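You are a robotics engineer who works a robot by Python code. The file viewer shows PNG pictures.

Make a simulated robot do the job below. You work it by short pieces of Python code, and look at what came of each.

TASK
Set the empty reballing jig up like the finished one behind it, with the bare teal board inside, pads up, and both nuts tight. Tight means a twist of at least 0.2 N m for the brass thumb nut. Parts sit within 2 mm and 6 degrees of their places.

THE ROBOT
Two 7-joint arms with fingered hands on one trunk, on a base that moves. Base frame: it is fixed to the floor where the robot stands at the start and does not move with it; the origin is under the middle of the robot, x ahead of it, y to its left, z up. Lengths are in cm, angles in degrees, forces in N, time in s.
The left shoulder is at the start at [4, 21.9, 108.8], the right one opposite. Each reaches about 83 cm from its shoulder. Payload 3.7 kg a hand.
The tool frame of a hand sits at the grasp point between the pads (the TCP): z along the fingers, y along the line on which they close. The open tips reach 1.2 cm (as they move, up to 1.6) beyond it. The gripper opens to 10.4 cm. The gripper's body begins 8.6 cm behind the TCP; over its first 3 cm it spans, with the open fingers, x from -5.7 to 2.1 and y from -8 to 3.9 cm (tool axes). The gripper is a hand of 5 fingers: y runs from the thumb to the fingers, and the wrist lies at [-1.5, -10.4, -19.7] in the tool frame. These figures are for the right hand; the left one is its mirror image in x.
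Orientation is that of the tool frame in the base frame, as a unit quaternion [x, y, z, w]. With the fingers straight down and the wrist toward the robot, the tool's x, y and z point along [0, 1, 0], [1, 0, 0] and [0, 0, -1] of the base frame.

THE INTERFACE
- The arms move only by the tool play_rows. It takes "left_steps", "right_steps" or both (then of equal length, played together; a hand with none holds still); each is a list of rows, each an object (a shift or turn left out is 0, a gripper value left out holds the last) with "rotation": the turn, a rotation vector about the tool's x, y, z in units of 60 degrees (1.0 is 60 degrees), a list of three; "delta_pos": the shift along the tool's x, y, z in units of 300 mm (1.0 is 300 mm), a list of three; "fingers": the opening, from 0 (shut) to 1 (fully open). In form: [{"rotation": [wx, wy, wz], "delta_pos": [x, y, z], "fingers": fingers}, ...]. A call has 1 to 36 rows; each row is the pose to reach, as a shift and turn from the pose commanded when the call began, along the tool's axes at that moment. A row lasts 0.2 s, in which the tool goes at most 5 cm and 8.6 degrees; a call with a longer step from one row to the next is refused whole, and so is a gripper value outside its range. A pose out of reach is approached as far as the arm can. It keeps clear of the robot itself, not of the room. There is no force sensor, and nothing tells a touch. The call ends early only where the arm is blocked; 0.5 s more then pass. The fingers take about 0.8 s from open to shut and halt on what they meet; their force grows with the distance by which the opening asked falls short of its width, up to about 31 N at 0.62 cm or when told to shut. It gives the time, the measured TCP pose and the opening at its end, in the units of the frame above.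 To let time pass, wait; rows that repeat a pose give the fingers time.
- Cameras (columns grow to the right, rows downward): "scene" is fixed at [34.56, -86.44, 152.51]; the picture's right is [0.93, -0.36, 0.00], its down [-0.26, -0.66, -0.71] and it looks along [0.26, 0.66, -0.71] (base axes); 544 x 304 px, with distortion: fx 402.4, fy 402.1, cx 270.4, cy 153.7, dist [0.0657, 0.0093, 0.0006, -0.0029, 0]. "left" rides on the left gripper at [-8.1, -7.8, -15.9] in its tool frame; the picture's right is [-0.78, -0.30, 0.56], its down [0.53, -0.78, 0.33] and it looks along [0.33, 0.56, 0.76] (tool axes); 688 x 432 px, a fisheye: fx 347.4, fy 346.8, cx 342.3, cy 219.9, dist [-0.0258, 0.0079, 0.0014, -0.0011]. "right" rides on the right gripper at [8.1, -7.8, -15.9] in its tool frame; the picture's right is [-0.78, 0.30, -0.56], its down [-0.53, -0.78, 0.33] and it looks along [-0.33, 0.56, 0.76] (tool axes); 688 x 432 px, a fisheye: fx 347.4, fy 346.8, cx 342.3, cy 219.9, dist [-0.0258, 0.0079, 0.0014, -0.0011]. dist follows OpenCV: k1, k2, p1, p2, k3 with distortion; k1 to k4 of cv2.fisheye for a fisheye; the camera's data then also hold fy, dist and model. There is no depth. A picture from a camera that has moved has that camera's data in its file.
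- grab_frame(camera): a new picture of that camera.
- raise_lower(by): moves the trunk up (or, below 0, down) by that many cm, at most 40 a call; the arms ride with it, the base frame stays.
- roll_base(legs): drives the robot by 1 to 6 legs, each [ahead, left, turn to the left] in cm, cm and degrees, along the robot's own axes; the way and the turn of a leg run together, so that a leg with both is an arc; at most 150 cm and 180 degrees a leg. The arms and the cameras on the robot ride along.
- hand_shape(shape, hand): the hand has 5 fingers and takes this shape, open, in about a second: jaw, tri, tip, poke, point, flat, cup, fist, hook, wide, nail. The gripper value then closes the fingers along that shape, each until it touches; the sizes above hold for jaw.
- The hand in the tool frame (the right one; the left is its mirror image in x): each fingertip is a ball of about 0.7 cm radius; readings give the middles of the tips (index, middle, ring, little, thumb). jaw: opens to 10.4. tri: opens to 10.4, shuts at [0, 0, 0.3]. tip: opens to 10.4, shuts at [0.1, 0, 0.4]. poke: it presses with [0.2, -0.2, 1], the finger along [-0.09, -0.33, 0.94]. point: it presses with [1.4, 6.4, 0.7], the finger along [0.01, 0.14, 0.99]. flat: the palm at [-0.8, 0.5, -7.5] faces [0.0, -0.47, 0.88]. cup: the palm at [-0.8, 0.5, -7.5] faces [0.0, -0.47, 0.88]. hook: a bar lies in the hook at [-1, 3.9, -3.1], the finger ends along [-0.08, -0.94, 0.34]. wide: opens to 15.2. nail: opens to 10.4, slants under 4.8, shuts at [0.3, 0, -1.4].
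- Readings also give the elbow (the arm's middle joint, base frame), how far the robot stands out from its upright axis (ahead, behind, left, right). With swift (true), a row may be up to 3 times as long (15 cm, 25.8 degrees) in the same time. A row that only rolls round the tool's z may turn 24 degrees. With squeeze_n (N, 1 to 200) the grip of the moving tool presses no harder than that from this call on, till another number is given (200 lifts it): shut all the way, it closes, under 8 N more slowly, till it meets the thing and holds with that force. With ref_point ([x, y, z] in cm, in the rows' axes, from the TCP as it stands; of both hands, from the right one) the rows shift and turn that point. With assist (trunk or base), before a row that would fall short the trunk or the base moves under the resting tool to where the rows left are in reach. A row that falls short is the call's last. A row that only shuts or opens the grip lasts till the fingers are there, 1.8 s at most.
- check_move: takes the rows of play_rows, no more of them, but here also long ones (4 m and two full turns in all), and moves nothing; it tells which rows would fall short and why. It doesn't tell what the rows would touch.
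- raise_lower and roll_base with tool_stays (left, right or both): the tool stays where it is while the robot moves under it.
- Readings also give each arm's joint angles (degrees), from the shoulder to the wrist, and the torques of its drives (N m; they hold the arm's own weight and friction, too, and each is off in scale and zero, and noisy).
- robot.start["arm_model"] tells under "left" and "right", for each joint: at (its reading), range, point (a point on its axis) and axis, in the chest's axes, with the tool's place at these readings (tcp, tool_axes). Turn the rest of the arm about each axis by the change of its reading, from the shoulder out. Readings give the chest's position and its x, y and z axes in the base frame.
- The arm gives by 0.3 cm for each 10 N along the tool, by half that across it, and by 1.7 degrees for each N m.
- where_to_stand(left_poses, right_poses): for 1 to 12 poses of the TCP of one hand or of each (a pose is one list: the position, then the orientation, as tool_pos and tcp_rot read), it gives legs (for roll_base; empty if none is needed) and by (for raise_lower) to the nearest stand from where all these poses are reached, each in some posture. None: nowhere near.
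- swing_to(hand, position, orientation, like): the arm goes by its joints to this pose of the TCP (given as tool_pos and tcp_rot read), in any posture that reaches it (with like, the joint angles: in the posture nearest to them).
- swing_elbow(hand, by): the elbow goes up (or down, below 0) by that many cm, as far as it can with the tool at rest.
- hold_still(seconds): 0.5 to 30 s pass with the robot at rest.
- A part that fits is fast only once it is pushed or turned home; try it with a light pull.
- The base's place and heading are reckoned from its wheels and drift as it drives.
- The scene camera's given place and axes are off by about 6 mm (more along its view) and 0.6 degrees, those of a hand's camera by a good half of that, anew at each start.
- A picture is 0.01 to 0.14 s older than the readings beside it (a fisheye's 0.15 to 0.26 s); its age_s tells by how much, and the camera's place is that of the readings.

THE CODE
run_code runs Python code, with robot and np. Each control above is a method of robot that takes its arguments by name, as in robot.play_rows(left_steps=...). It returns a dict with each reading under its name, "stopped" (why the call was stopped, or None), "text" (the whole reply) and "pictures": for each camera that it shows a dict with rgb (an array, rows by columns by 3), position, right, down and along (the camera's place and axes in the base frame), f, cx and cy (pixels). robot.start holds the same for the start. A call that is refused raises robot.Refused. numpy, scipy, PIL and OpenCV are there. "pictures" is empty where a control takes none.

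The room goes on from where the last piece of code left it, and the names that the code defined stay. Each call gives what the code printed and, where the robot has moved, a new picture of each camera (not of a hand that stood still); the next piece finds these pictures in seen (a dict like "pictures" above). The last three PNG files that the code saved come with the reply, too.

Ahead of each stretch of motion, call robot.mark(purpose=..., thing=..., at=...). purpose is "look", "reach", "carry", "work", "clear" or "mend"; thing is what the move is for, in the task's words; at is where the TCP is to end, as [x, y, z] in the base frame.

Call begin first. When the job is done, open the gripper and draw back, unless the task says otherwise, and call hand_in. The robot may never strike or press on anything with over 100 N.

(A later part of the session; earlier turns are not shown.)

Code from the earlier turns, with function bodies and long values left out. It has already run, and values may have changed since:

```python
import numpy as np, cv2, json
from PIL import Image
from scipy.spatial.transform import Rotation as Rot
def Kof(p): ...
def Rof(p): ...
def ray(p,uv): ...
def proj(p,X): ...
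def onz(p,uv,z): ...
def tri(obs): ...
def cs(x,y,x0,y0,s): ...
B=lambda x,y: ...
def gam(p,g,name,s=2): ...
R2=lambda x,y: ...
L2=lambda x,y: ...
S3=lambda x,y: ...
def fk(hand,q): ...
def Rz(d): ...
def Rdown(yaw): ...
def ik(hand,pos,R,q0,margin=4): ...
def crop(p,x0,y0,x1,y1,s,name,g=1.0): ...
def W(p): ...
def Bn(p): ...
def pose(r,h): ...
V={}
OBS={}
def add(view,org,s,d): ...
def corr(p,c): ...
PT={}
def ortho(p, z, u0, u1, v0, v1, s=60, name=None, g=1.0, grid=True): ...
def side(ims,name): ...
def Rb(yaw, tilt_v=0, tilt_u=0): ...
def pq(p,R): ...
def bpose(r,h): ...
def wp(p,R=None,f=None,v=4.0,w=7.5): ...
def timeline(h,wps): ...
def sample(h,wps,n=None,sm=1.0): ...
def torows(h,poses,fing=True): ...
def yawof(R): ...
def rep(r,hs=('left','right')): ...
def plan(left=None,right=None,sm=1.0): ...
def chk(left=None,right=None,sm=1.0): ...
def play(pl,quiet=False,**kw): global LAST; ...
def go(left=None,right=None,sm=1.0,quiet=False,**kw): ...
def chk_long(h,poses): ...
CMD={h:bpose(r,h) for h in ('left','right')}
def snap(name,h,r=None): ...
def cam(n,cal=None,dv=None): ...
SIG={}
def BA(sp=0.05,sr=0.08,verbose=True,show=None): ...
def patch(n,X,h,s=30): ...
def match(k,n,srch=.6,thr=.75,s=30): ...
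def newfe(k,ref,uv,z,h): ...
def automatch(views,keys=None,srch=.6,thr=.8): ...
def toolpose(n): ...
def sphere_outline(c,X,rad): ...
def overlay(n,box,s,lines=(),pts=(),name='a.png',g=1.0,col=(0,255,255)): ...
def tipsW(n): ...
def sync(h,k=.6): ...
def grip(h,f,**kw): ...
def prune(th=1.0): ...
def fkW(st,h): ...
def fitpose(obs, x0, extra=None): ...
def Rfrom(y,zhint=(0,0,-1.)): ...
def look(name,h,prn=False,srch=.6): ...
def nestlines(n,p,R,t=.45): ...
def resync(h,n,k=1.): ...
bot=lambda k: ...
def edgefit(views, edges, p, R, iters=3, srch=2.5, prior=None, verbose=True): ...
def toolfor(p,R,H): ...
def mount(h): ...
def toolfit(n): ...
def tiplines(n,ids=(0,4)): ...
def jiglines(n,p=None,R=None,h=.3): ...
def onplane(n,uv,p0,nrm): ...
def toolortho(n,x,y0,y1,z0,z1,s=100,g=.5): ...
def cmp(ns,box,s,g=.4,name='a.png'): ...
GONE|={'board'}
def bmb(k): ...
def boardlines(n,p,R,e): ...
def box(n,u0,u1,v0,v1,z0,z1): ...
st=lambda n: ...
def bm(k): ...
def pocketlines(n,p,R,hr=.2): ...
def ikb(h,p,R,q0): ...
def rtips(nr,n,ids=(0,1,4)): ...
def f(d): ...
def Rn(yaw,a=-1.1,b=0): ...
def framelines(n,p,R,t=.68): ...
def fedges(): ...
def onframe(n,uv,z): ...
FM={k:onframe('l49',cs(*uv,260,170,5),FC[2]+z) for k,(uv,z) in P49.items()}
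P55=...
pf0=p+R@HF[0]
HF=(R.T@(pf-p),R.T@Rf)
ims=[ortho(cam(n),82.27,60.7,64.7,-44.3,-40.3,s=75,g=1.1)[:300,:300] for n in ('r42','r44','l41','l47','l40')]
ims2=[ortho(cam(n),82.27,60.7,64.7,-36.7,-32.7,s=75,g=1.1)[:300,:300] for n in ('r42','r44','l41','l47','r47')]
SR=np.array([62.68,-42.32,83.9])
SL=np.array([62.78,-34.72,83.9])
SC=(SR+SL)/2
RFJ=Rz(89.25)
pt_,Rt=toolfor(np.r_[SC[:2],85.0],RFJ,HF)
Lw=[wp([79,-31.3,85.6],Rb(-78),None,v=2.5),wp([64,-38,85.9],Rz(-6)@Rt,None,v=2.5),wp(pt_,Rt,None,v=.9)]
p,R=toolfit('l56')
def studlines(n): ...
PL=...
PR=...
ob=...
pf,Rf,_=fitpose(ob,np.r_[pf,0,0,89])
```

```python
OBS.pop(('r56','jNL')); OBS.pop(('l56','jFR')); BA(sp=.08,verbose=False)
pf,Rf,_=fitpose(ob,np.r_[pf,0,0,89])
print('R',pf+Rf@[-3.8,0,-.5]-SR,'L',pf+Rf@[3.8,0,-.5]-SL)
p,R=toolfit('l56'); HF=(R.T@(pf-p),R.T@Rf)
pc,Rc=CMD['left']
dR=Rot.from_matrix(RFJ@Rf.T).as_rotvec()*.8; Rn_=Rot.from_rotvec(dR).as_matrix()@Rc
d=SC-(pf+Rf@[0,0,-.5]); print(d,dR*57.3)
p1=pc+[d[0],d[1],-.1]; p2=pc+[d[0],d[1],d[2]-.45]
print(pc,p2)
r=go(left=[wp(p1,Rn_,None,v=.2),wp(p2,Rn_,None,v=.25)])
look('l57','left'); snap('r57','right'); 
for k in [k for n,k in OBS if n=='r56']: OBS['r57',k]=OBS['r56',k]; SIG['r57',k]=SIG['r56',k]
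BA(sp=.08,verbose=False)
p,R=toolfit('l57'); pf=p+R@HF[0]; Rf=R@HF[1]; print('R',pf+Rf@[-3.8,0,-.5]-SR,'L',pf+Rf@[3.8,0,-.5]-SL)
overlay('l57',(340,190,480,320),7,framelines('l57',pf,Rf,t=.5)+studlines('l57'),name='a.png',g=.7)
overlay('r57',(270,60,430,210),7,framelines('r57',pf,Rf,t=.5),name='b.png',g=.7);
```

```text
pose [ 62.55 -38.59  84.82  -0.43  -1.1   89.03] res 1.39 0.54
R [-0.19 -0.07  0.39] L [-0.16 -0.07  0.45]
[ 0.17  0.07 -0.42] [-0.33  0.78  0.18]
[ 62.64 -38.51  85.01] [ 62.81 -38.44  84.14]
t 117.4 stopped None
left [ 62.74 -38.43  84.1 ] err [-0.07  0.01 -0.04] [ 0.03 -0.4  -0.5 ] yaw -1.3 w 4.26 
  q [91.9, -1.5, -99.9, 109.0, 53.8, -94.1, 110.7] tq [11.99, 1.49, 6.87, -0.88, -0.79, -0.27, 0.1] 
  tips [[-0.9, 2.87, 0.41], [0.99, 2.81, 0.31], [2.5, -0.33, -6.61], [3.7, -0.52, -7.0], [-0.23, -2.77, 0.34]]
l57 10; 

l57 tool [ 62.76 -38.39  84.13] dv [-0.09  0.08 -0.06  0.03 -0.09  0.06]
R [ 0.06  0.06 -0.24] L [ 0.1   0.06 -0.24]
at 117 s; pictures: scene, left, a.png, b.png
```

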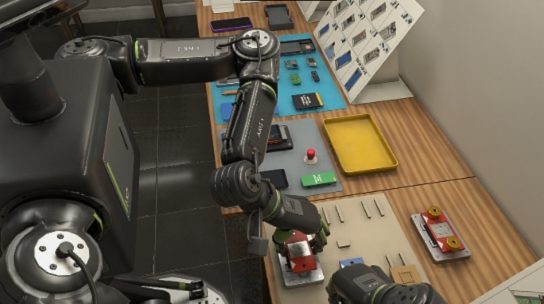

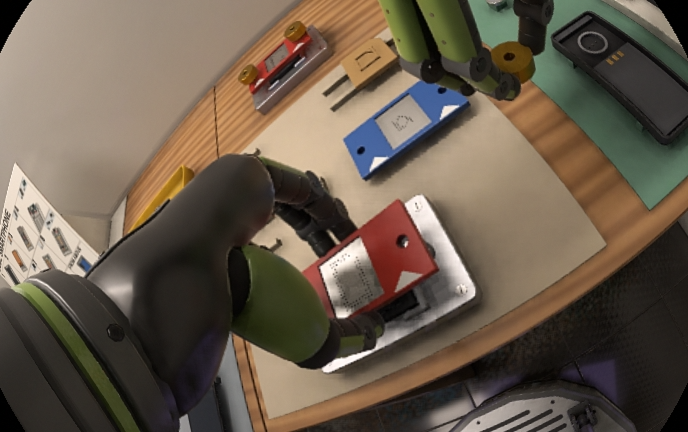

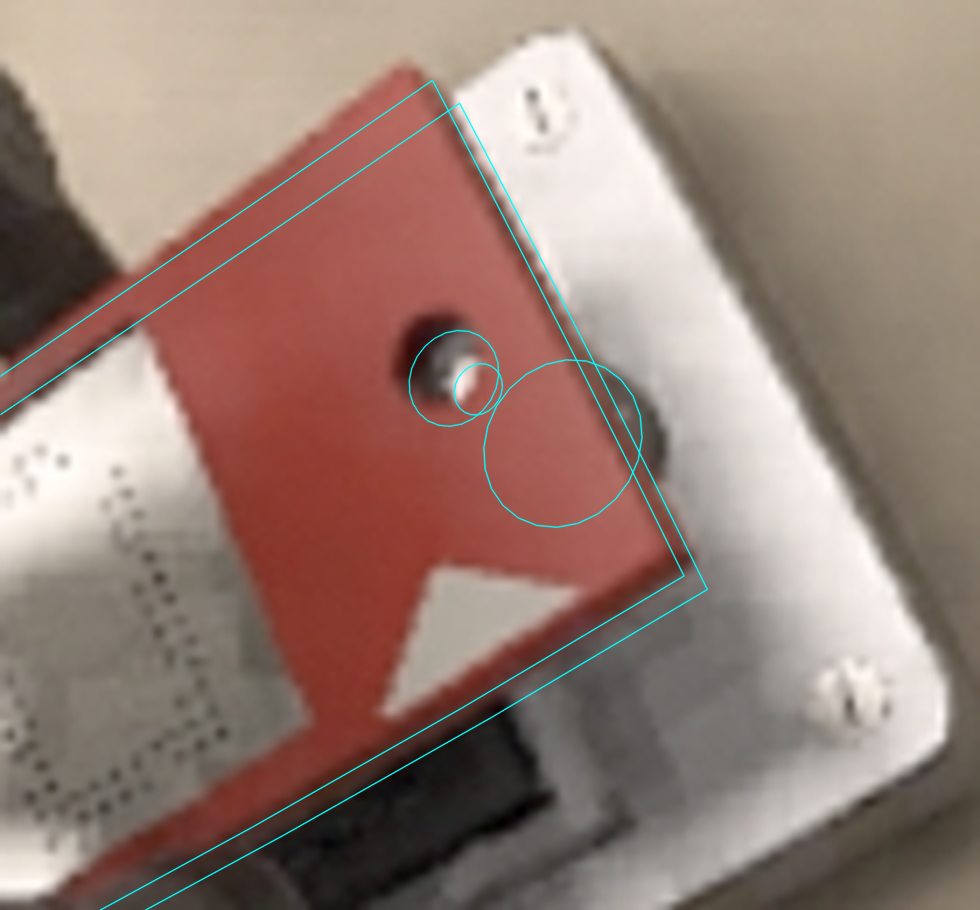

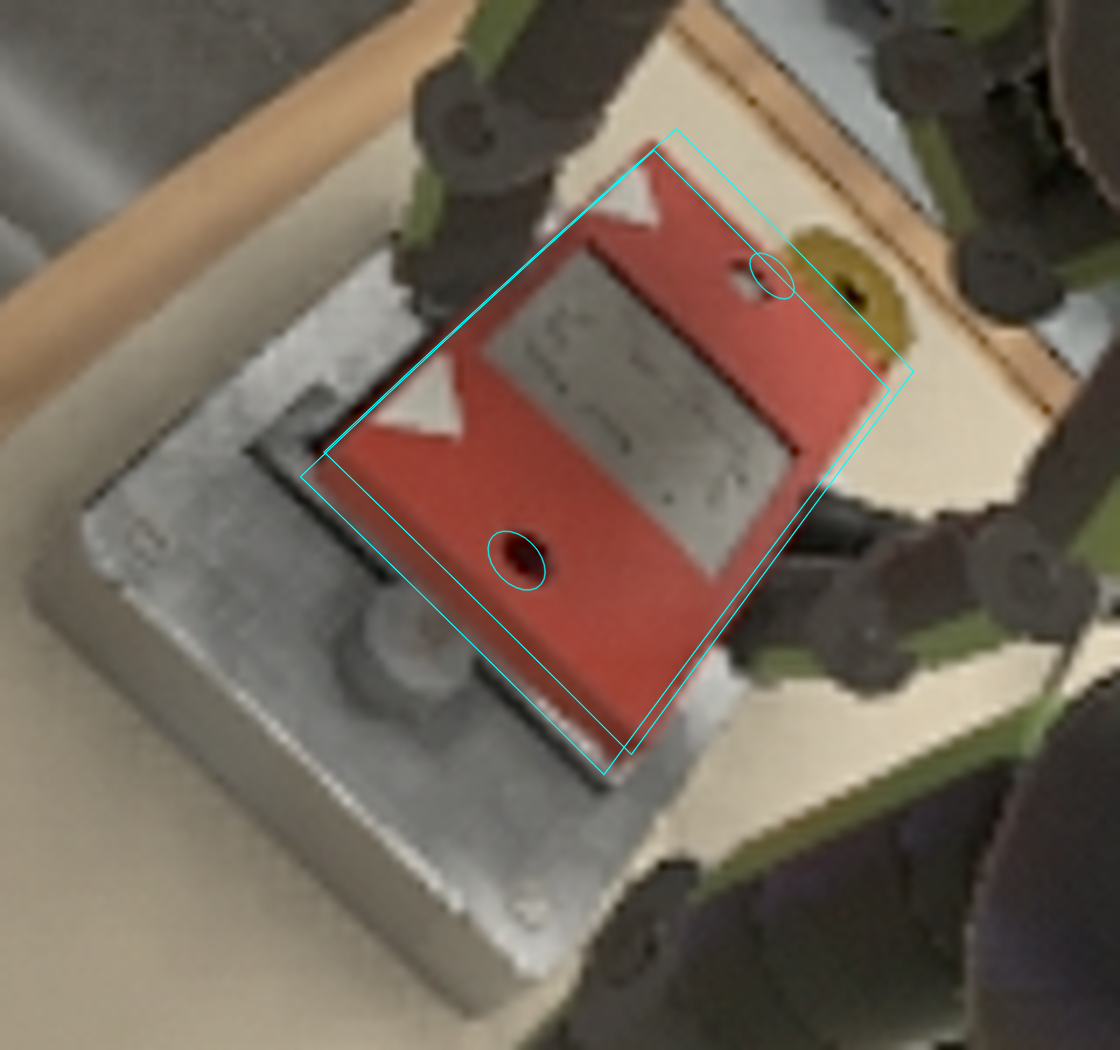

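```python
for k in [k for n,k in OBS if n=='r57']: OBS.pop(('r57',k))
automatch(['r57'])
for n,k,uv in [('l57','jNR',cs(851,697,340,190,7)),('r57','jNR',cs(148,540,270,60,7)),('r57','jFR',cs(532,908,270,60,7))]:
    print(n,k,np.array(uv)-proj(cam(n),PT[k])[0],OBS.get((n,k)))
    if (n,k) not in OBS: OBS[n,k]=np.array(uv); SIG[n,k]=.35
BA(sp=.08,verbose=False)
PL={'c1':(408,60),'c2':(680,553),'h':(440,360),'t1':(434,565),'t2':(586,590),'t3':(381,718),'w1':(146,330),'w2':(312,721)}
PR={'h':(524,553),'h2':(749,279),'c2':(326,447),'c3':(654,141),'c4':(893,382),'t1':(461,437),'t1b':(658,227),'w1':(712,577),'w2':(482,349)}
ob=[('l57',FM[k],np.array(cs(*uv,340,190,7))) for k,uv in PL.items()]+[('r57',FM[k],np.array(cs(*uv,270,60,7))) for k,uv in PR.items()]
pf,Rf,_=fitpose(ob,np.r_[pf,0,0,89])
print('tilt',Rot.from_matrix(Rf@RFJ.T).as_rotvec()*57.3)
print('R',pf+Rf@[-3.8,0,-.5]-SR,'L',pf+Rf@[3.8,0,-.5]-SL)
t=np.linspace(0,2*np.pi,25)
L=[proj(cam('l57'),W(pf+np.c_[-3.8+.37*np.cos(t),.37*np.sin(t),0*t+z]@Rf.T)) for z in (0,-.5)]
a=overlay('l57',(390,228,420,258),22,L+studlines('l57'),name=None,g=.8); b=overlay('l57',(390,228,420,258),22,[],name=None,g=.8)
side([a,b],'a.png')
overlay('r57',(270,60,430,210),7,framelines('r57',pf,Rf,t=.5)+studlines('r57'),name='b.png',g=.7);
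```

```text
r57 5; 
l57 jNR [ 0.45 -1.06] None
r57 jNR [-1.3   1.26] None
r57 jFR [-0.97  1.53] None
pose [ 62.78 -38.52  84.26  -3.21   2.1   89.87] res 1.24 0.53
tilt [-3.38 -0.68  0.65]
R [ 0.09 -0.02  0.08] L [ 0.01 -0.03 -0.36]
at 117 s; pictures: a.png, b.png
```

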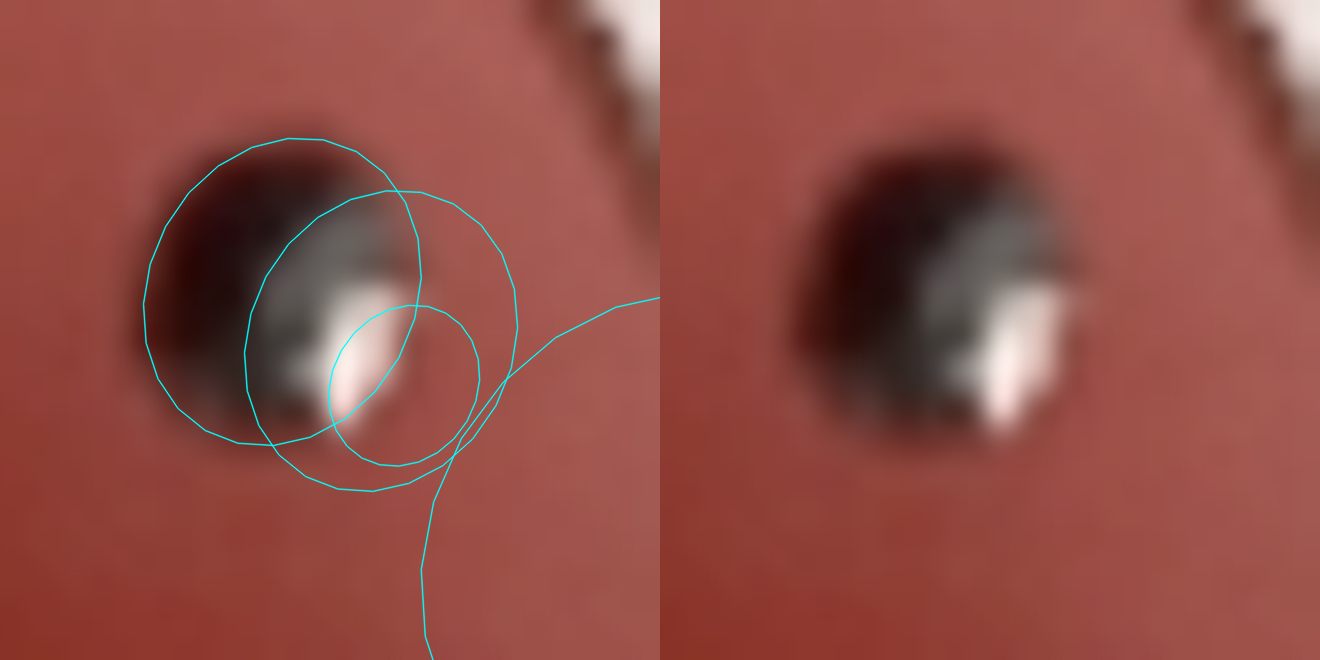

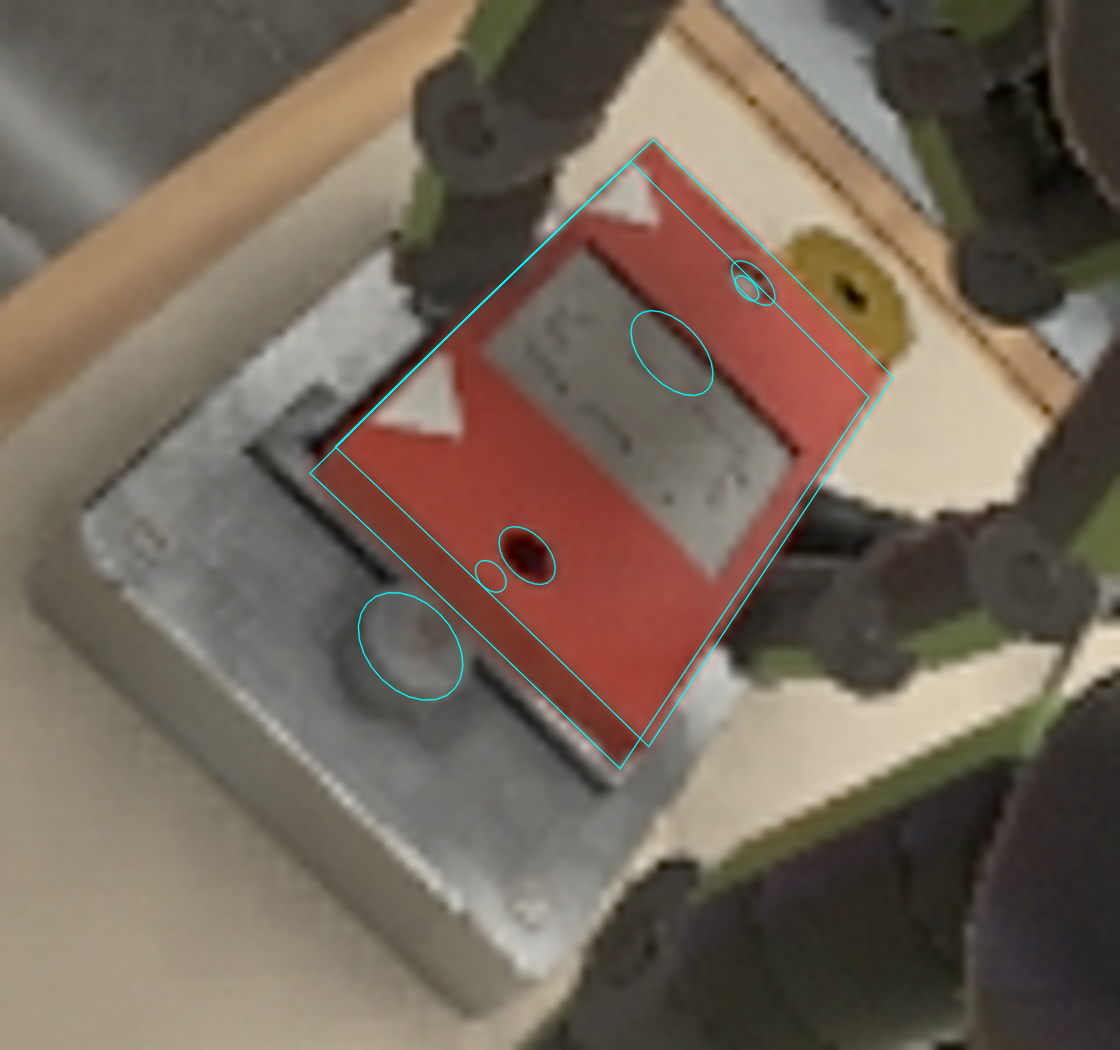

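```python
pc,Rc=CMD['left']
R1=Rz(-.7)@Rc; p1=pc+[-.10,0,.02]; p2=p1+[0,0,-.4]
r=play({'left':[(p1,R1,None),(p1+[0,0,-.05],R1,None),((p1+p2)/2,R1,None),(p2,R1,None)]})
look('l58','left'); look('r58','right')
p,R=toolfit('l58'); pf=p+R@HF[0]; Rf=R@HF[1]; print('R',pf+Rf@[-3.8,0,-.5]-SR,'L',pf+Rf@[3.8,0,-.5]-SL)
overlay('l58',(340,190,480,320),7,framelines('l58',pf,Rf,t=.5)[:1],name='a.png',g=.7)
overlay('r58',(270,60,430,210),7,framelines('r58',pf,Rf,t=.5)[:1],name='b.png',g=.7);
```

```text
t 118.5 stopped None
left [ 62.73 -38.38  83.69] err [ 0.02  0.06 -0.07] [ 0.34 -0.21 -0.28] yaw -1.7 w 4.23 
  q [91.5, -1.6, -100.3, 109.0, 53.3, -93.8, 110.6] tq [12.13, 0.2, 7.04, -0.87, -0.86, -0.12, 0.09] 
  tips [[-0.9, 2.87, 0.41], [0.99, 2.81, 0.31], [2.5, -0.33, -6.61], [3.7, -0.52, -7.0], [-0.16, -2.81, 0.27]]
l58 10; 

l58 tool [ 62.63 -38.44  83.8 ] dv [-0.09 -0.05  0.02  0.03 -0.05  0.  ]
r58 5; 

r58 tool [ 67.06 -52.99  86.01] dv [-0.   -0.05 -0.12  0.02  0.04 -0.05]
R [-0.1   0.02 -0.57] L [-0.01  0.01 -0.56]
at 119 s; pictures: scene, left, a.png, b.png
```

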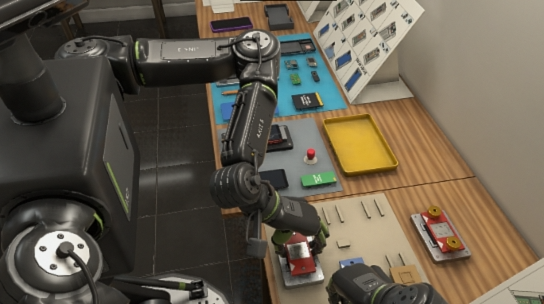

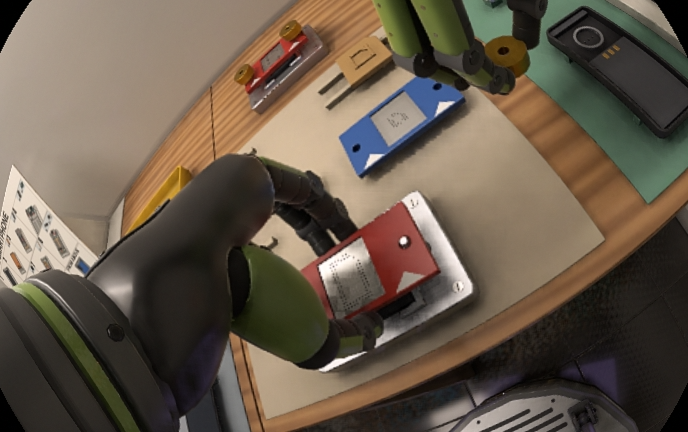

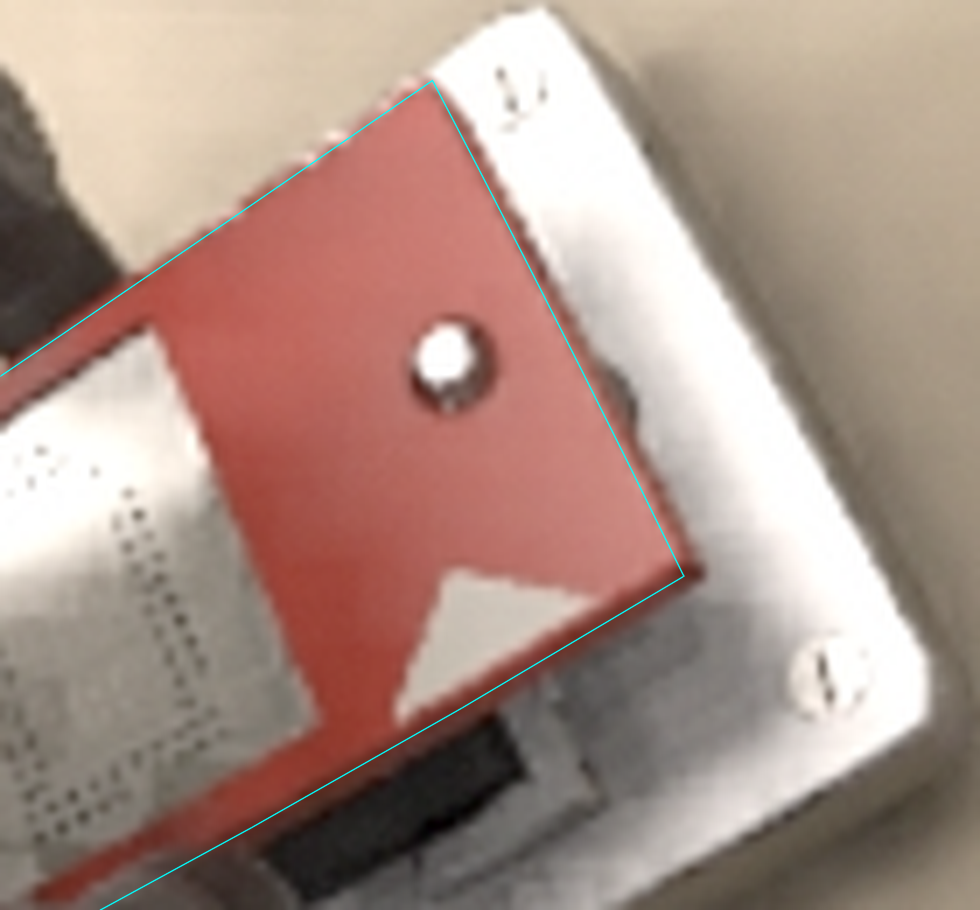

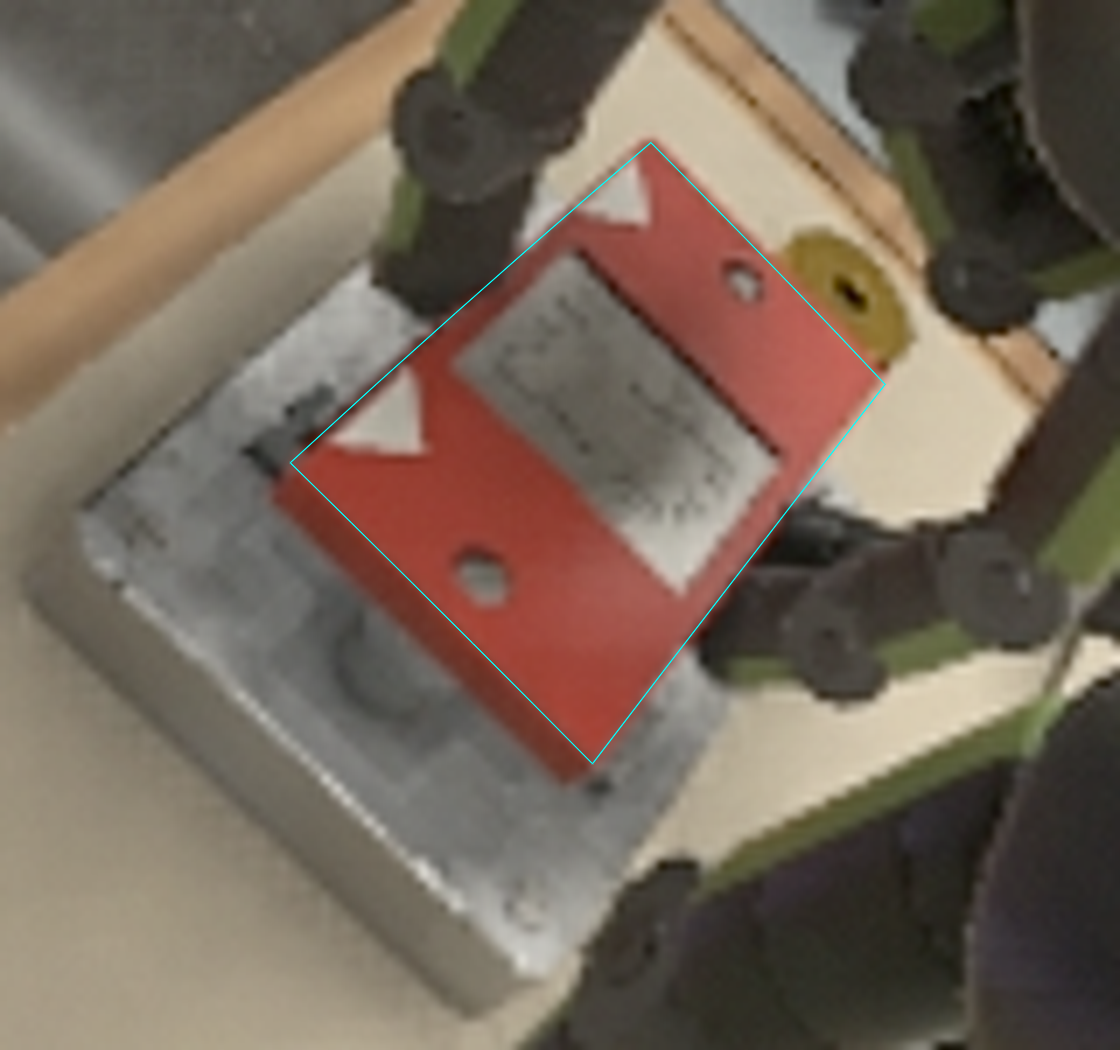

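```python
pc,Rc=CMD['left']
R1=Rz(.3)@Rc; p2=pc+[.03,0,-.88]
rows=[(pc+(p2-pc)*k,R1,None) for k in (.3,.6,.85,1)]
r=play({'left':rows})
look('l59','left')
p,R=toolfit('l59'); pf=p+R@HF[0]; Rf=R@HF[1]; print('R',pf+Rf@[-3.8,0,-.5]-SR,'L',pf+Rf@[3.8,0,-.5]-SL)
overlay('l59',(280,190,480,370),5,framelines('l59',pf,Rf,t=.5)[:1],name='a.png',g=.7)
for h in ('left','right'): print(h,[(j['range']) for j in robot.start['arm_model'][h]['joints']] if 'joints' in robot.start['arm_model'][h] else robot.start['arm_model'][h])
```

```text
t 119.7 stopped None
left [ 62.75 -38.39  83.01] err [0.01 0.05 0.13] [ 0.19 -0.39 -0.01] yaw -1.2 w 4.17 
  q [89.4, -1.8, -100.0, 108.3, 51.4, -94.8, 110.3] tq [10.42, -0.62, 6.23, -0.48, -0.38, 0.26, 0.09] 
  tips [[-0.8, 2.8, 0.39], [0.99, 2.81, 0.31], [2.5, -0.33, -6.61], [3.7, -0.52, -7.0], [0.03, -2.77, 0.35]]
l59 10; 

l59 tool [ 62.72 -38.47  83.01] dv [-0.05  0.09 -0.01 -0.05  0.07  0.06]
R [ 0.02 -0.02 -1.36] L [ 0.06 -0.02 -1.35]
left {'at': [131.47, 9.15, -88.04, 108.08, 95.02, -91.1, 99.24], 'range': [[-66.0, 170.0], [-23.0, 147.0], [-147.0, 147.0], [2.0, 144.0], [-164.0, 164.0], [-115.0, 115.0], [-172.0, 172.0]], 'point': [[3.97, 15.28, 0.03], [3.97, 22.13, 0.02], [11.01, 23.66, 6.24], [27.63, 25.24, 21.02], [27.8, 15.68, 21.62], [25.05, -3.98, 20.1], [28.36, -3.99, 15.71]], 'axis': [[0.0, -1.0, 0.002], [-0.6624, 0.0015, 0.7491], [-0.7396, -0.1603, -0.6537], [0.6661, -0.0352, -0.745], [0.1379, 0.9875, 0.0766], [-0.7885, 0.1563, -0.5948], [-0.6019, 0.0027, 0.7986]], 'slides': [False, False, False, False, False, False, False], 'tcp': [35.5, -5.55, 0.38], 'tool_axes': [[-0.0018, 1.0, -0.0047], [1.0, 0.0018, 0.0001], [0.0001, -0.0047, -1.0]]}
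right {'at': [38.88, 110.1, -3.97, 125.86, 105.48, -77.04, 33.01], 'range': [[-66.0, 170.0], [-23.0, 147.0], [-147.0, 147.0], [2.0, 144.0], [-164.0, 164.0], [-115.0, 115.0], [-172.0, 172.0]], 'point': [[3.97, -14.84, 0.09], [3.97, -21.7, 0.1], [1.92, -30.63, 2.67], [-1.24, -51.51, 9.8], [6.76, -48.08, 13.8], [22.46, -37.5, 19.96], [25.76, -37.51, 15.55]], 'axis': [[0.0, -1.0, 0.002], [-0.7783, -0.0013, -0.6279], [-0.2158, -0.9386, 0.2694], [-0.5344, 0.3444, 0.7719], [0.7887, 0.5315, 0.3089], [0.4355, -0.8377, 0.3295], [0.5998, -0.0029, -0.8002]], 'slides': [False, False, False, False, False, False, False], 'tcp': [32.86, -36.07, 0.2], 'tool_axes': [[0.0005, 1.0, -0.0033], [1.0, -0.0005, -0.0026], [-0.0026, -0.0033, -1.0]]}
at 120 s; pictures: scene, left, a.png
```

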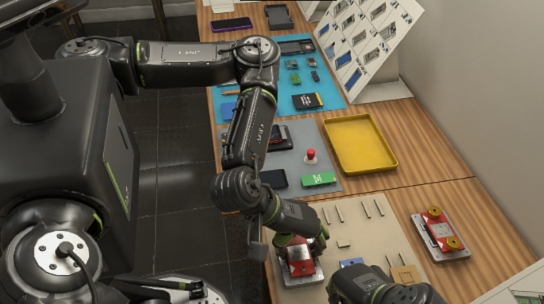

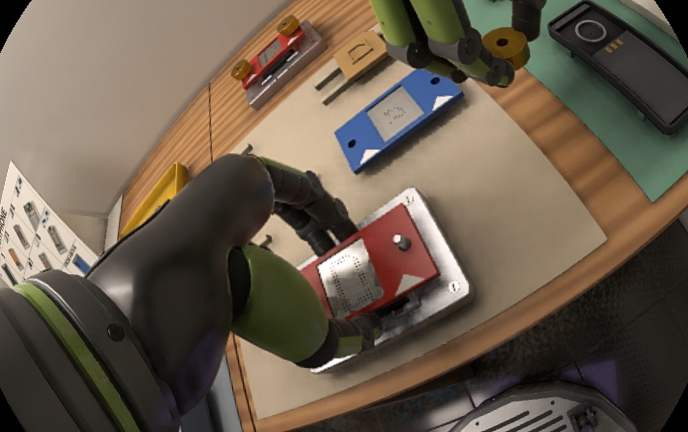

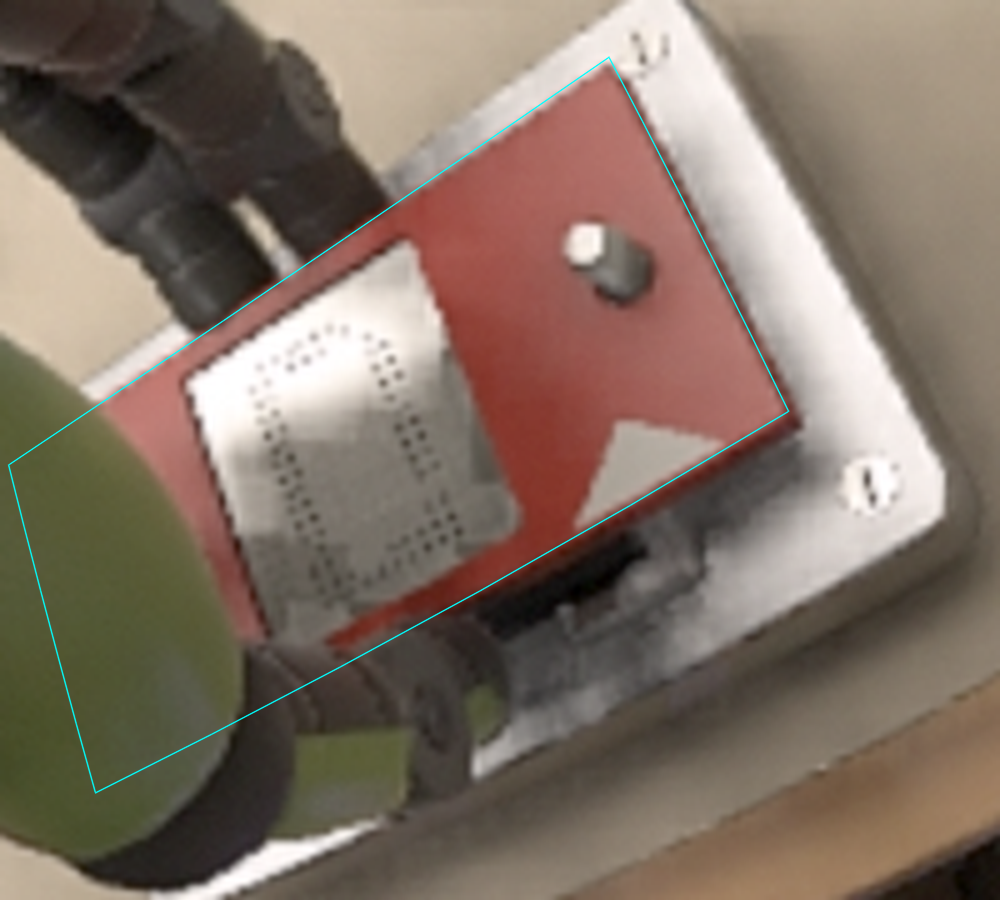

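```python
print('left');
for y in (40,20,-60,-120,-150,-175):
    ys=np.linspace(0,y,max(2,int(abs(y)/30)+2))[1:]
    rr=chk_long('left',[([62.78,-34.72,85.],Rb(0))]+[([62.78,-34.72,84.5],Rb(k)) for k in ys]); print('  ^',y)
print('right')
for y in (170,150,0,-20,-40):
    ys=np.linspace(100,y,max(2,int(abs(y-100)/30)+2))[1:]
    rr=chk_long('right',[([62.68,-42.32,85.],Rb(100))]+[([62.68,-42.32,84.5],Rb(k)) for k in ys]); print('  ^',y)
```

```text
left
every row is in reach
  ^ 40
every row is in reach
  ^ 20
every row is in reach
  ^ -60
every row is in reach
  ^ -120
every row is in reach
  ^ -150
every row is in reach
  ^ -175
right
every row is in reach
  ^ 170
every row is in reach
  ^ 150
right hand would fall short: row 5 (row 5: the arm would meet the other arm; short by 0.0 cm and 5.0 degrees; the last pose is in reach with the trunk moved by -5.0 cm; with assist the robot looks for a place from which the rows are in reach)
  ^ 0
right hand would fall short: row 6 (row 6: the arm would meet the other arm; short by 0.0 cm and 25.0 degrees; the last pose is in reach with the trunk moved by -10.0 cm; with assist the robot looks for a place from which the rows are in reach)
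  ^ -20
right hand would fall short: row 5, 6 (row 5: the arm would meet the other arm; short by 0.0 cm and 17.0 degrees; the last pose is in reach with the trunk moved by -10.0 cm; with assist the robot looks for a place from which the rows are in reach)
  ^ -40
at 120 s; pictures: scene
```

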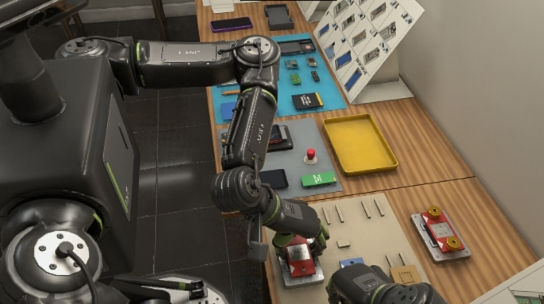

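```python
pc,Rc=CMD['left']
robot.mark(purpose='clear',thing='red stencil frame',at=list(W(pc+[0,0,3])))
r=play({'left':[(pc+[0,0,.1],Rc,.5),(pc+[0,0,.15],Rc,.54),(pc+[0,0,.8],Rc,.55),(pc+[0,.1,2.2],Rc,.55)]},quiet=True)
N1=Bn(PT['nut1']); print(N1)
Rg=Rb(0)@Rot.from_euler('x',-.7,degrees=True).as_matrix()
pg=np.array([N1[0]-.08,N1[1]+.02,81.5])
robot.mark(purpose='reach',thing='brass thumb nut',at=list(W(pg)))
r=go(left=[wp(pc+[.2,1.5,3.],Rg,.5,v=2),wp(np.r_[pg[0],pg[1]-.8,85.6],Rg,.4,v=2.5),wp(np.r_[pg[:2],83.2],Rg,.35,v=1.2),wp(pg,Rg,.35,v=.7)])
look('l60','left'); look('r60','right')
overlay('l60',(280,190,480,370),5,tiplines('l60',(0,1,4)),name='a.png',g=.7)
p,R=toolfit('l60'); print(p+np.array(r['left_fingertips'])[[0,1,4]]@R.T, Bn(PT['nut1']))
overlay('r60',(270,60,430,210),7,framelines('r60',np.r_[SC[:2],82.8],RFJ,t=.5)[:2],name='b.png',g=.7);
```

```text
[ 64.43 -29.24  81.55]
t 123.7 stopped None
left [ 64.29 -29.18  81.4 ] err [-0.06  0.04 -0.1 ] [ 0.16 -0.18 -0.27] yaw -0.3 w 3.57 
  q [88.5, 15.7, -103.2, 121.2, 45.4, -91.2, 109.4] tq [12.18, -0.07, 6.49, 0.12, -0.55, -0.18, 0.05] 
  tips [[-0.88, 2.63, 0.42], [0.89, 2.53, 0.4], [2.48, -0.63, -5.5], [3.6, -0.81, -6.2], [-0.02, -2.59, 0.29]]
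l60 4; 

l60 tool [ 64.35 -29.38  81.56] dv [-0.14 -0.11 -0.08  0.08 -0.03 -0.03]
r60 5; 
drop r57 jFR 1.0; 
r60 tool [ 67.06 -53.    85.98] dv [-0.01 -0.04 -0.1  -0.02  0.02 -0.04]
[[ 66.98 -30.26  81.18]
 [ 66.89 -28.49  81.2 ]
 [ 61.76 -29.39  81.22]] [ 64.42 -29.24  81.55]
at 124 s; pictures: scene, left, a.png, b.png
```

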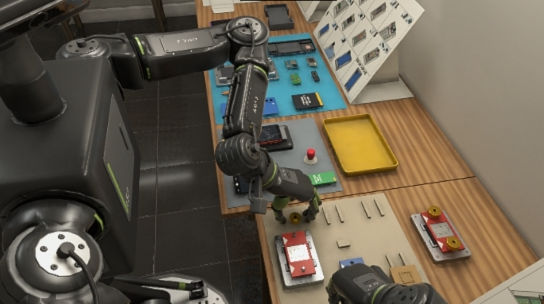

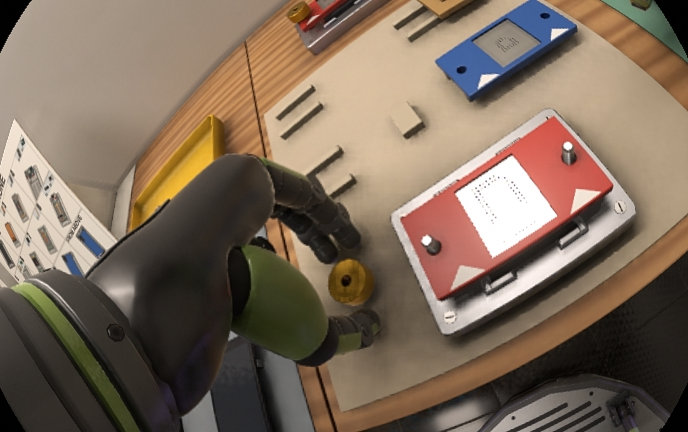

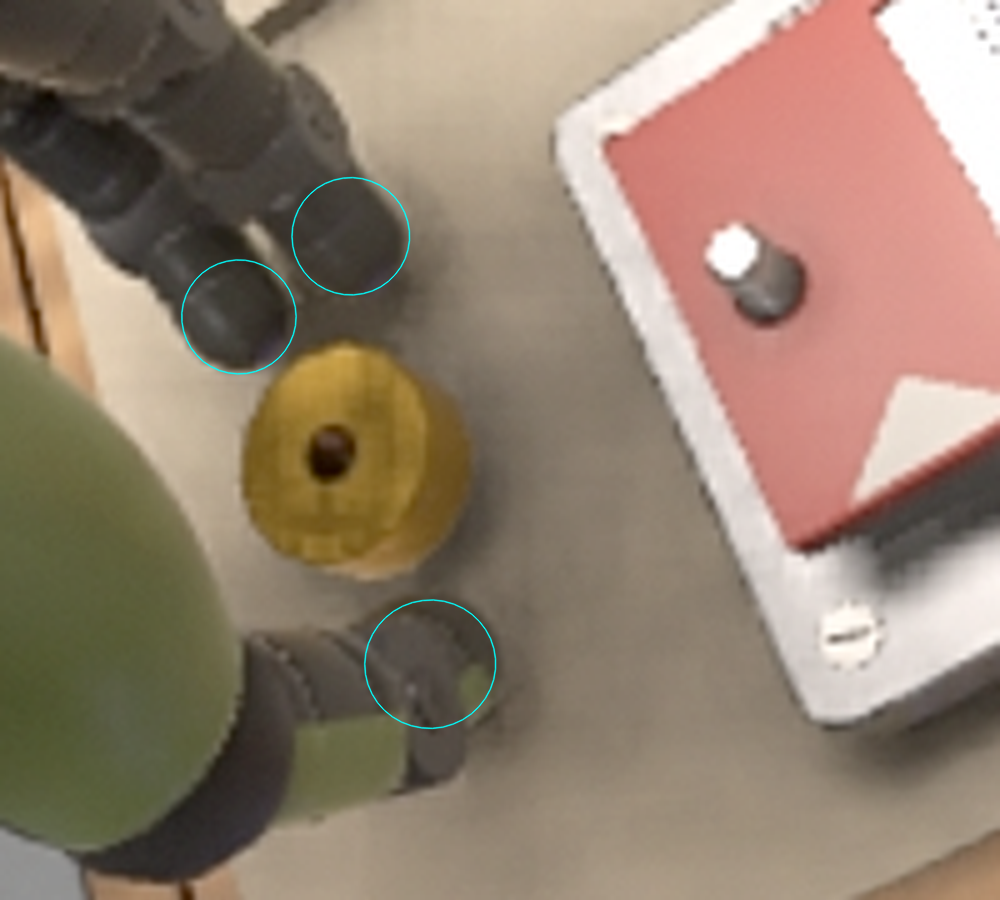

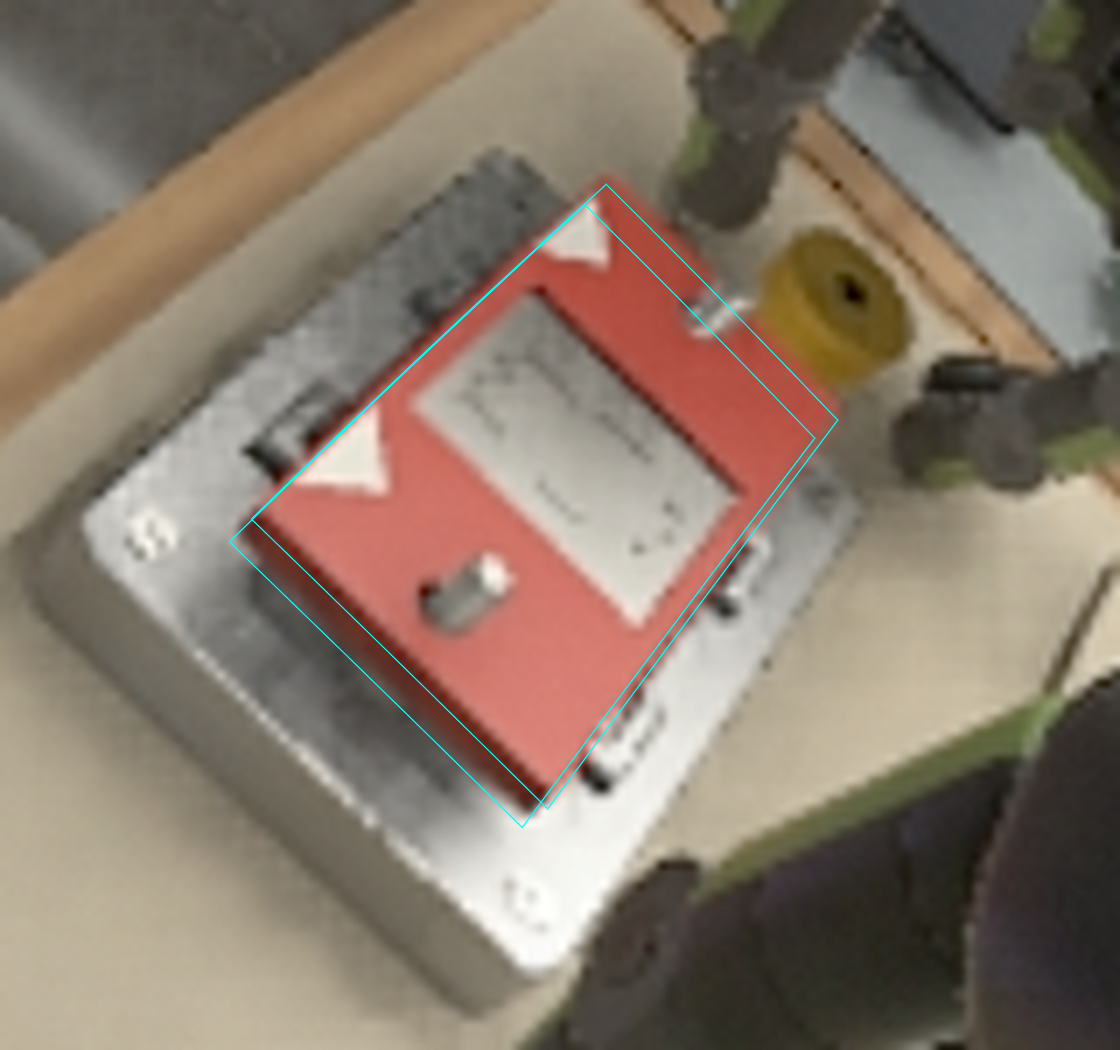

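```python
PL={'c4':(603,143),'c3':(788,541),'h2':(768,286),'t1b':(903,377)}
PR={'c2':(250,516),'c1':(549,795),'c3':(608,177),'c4':(838,410),'t1':(388,493),'t1b':(607,265),'w1':(641,626),'w2':(411,404)}
ob=[('l60',FM[k],np.array(cs(*uv,280,190,5))) for k,uv in PL.items()]+[('r60',FM[k],np.array(cs(*uv,270,60,7))) for k,uv in PR.items()]
pf,Rf,_=fitpose(ob,np.r_[SC[:2],82.85,0,0,89])
pc,Rc=CMD['left']; pg=pc+[0,.07,-.06]
r=play({'left':[(pg,Rc,.27),(pg,Rc,.18),(pg,Rc,0.),(pg,Rc,0.)]},squeeze_n=12)
GONE.add('nut1'); look('l61','left')
robot.mark(purpose='carry',thing='brass thumb nut',at=list(W([66,-20,87])))
r=go(left=[wp(pg+[0,0,.6],Rc,None,v=.4),wp(pg+[0,.3,2.6],Rc,None,v=1.)])
look('l62','left')
side([overlay(n,(300,220,400,340),6,tiplines(n,(0,1,4)),name=None,g=.7) for n in ('l61','l62')],'a.png')
```

```text
pose [ 62.69 -38.61  83.03  -0.43   0.11  89.31] res 1.93 0.77
t 125.2 stopped None
left [ 64.41 -29.12  81.41] err [ 0.06  0.03 -0.03] [ 0.16 -0.18 -0.27] yaw -0.3 w 2.23 
  q [88.5, 16.0, -103.3, 121.3, 45.2, -91.1, 109.3] tq [11.81, -0.06, 6.64, -0.16, -0.53, -0.09, 0.06] 
  tips [[-0.9, 1.71, 0.32], [0.85, 1.82, 0.28], [2.47, -0.64, -6.53], [3.59, -0.6, -7.0], [-0.08, -1.46, 0.22]]
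l61 6; 

l61 tool [ 64.34 -29.19  81.41] dv [-0.04 -0.    0.06 -0.06  0.03 -0.03]
t 126.7 stopped None
left [ 64.37 -28.9   84.  ] err [ 0.02 -0.05 -0.04] [ 0.16 -0.18 -0.27] yaw -0.3 w 2.1 
  q [90.8, 17.0, -100.1, 122.7, 48.9, -92.7, 107.8] tq [12.32, 1.0, 6.96, -0.48, -0.82, -0.12, 0.03] 
  tips [[-0.9, 1.66, 0.49], [0.86, 1.65, 0.44], [2.49, -0.41, -6.5], [3.71, -0.62, -6.94], [-0.16, -1.56, 0.28]]
l62 6; 

l62 tool [ 64.32 -28.96  83.99] dv [-0.11  0.04  0.11 -0.06 -0.05 -0.  ]
at 127 s; pictures: scene, left, a.png
```

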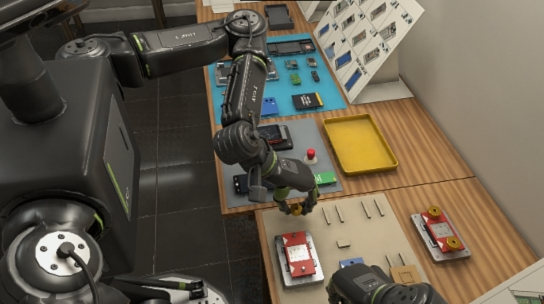

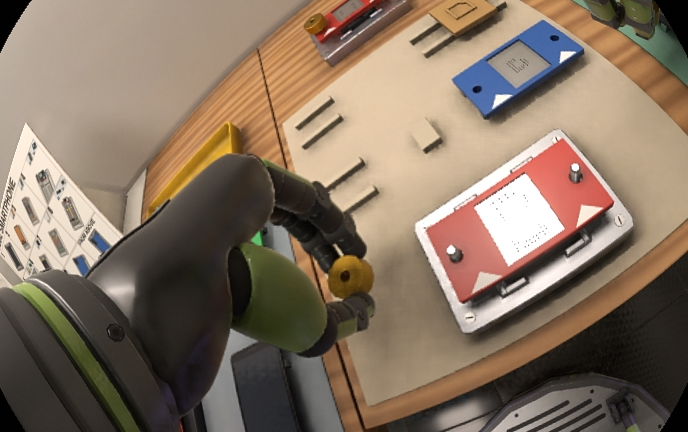

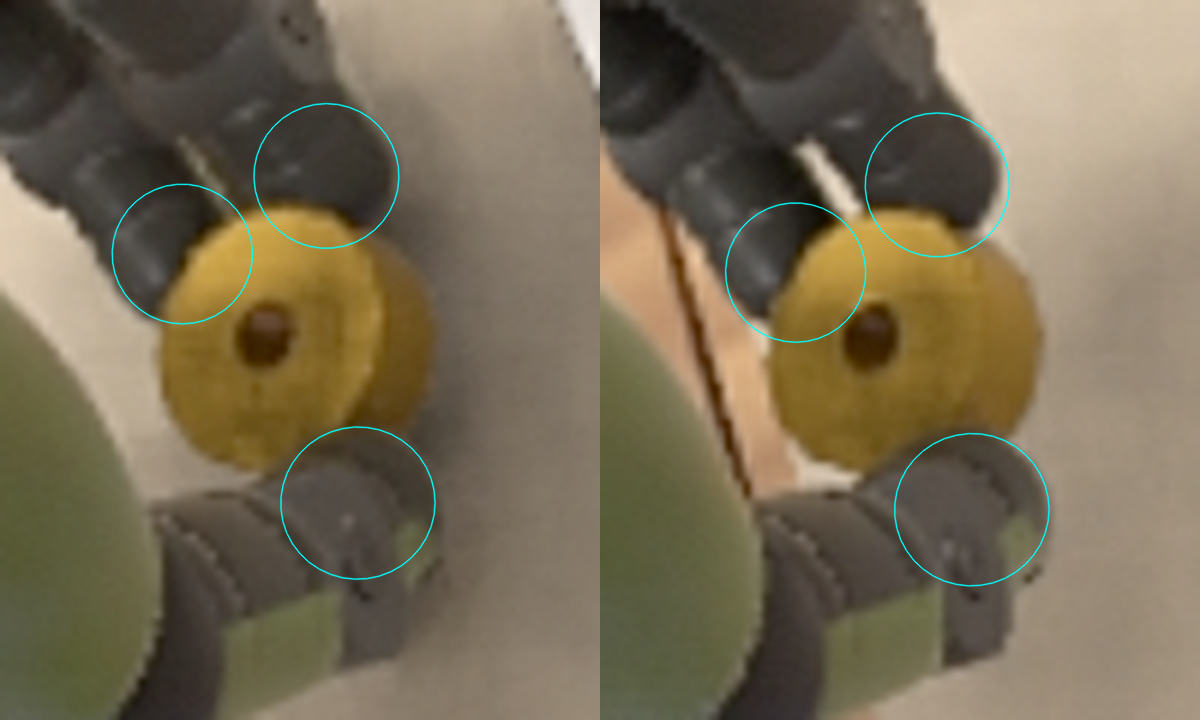

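```python
crop(V['l62']['p'],405,120,645,345,5,'a.png',g=.9)
side([overlay('l57',(225,10,345,120),6,[],name=None,g=.7),np.array(Image.fromarray(V['r41']['p']['rgb'][10:102,145:245]).resize((717,660),Image.LANCZOS))],'b.png')
print([k for n,k in OBS if n=='l62'],[k for n,k in OBS if n=='l60'],[k for n,k in OBS if n=='r60'])
print({k:Bn(PT[k]).round(2) for k in ('fn1','fn2','ft1','ft2','jFL','jFR','jNL','jNR')})
```

```text
['fn1', 'ft1', 'blueh1', 'blueh2', 'bt1', 'bt2'] ['blueh1', 'blueh2', 'bt1', 'bt2'] ['nut1', 'bt2', 'mat_c', 'mat_d', 'gmat2']
{'fn1': array([ 92.32, -35.04,  84.27]), 'fn2': array([ 92.31, -42.6 ,  84.26]), 'ft1': array([ 90.38, -35.74,  82.87]), 'ft2': array([ 90.33, -41.98,  82.88]), 'jFL': array([ 65.8 , -33.8 ,  81.68]), 'jFR': array([ 65.71, -43.35,  81.69]), 'jNL': array([ 59.69, -33.69,  81.7 ]), 'jNR': array([ 59.71, -43.31,  81.65])}
at 127 s; pictures: a.png, b.png
```

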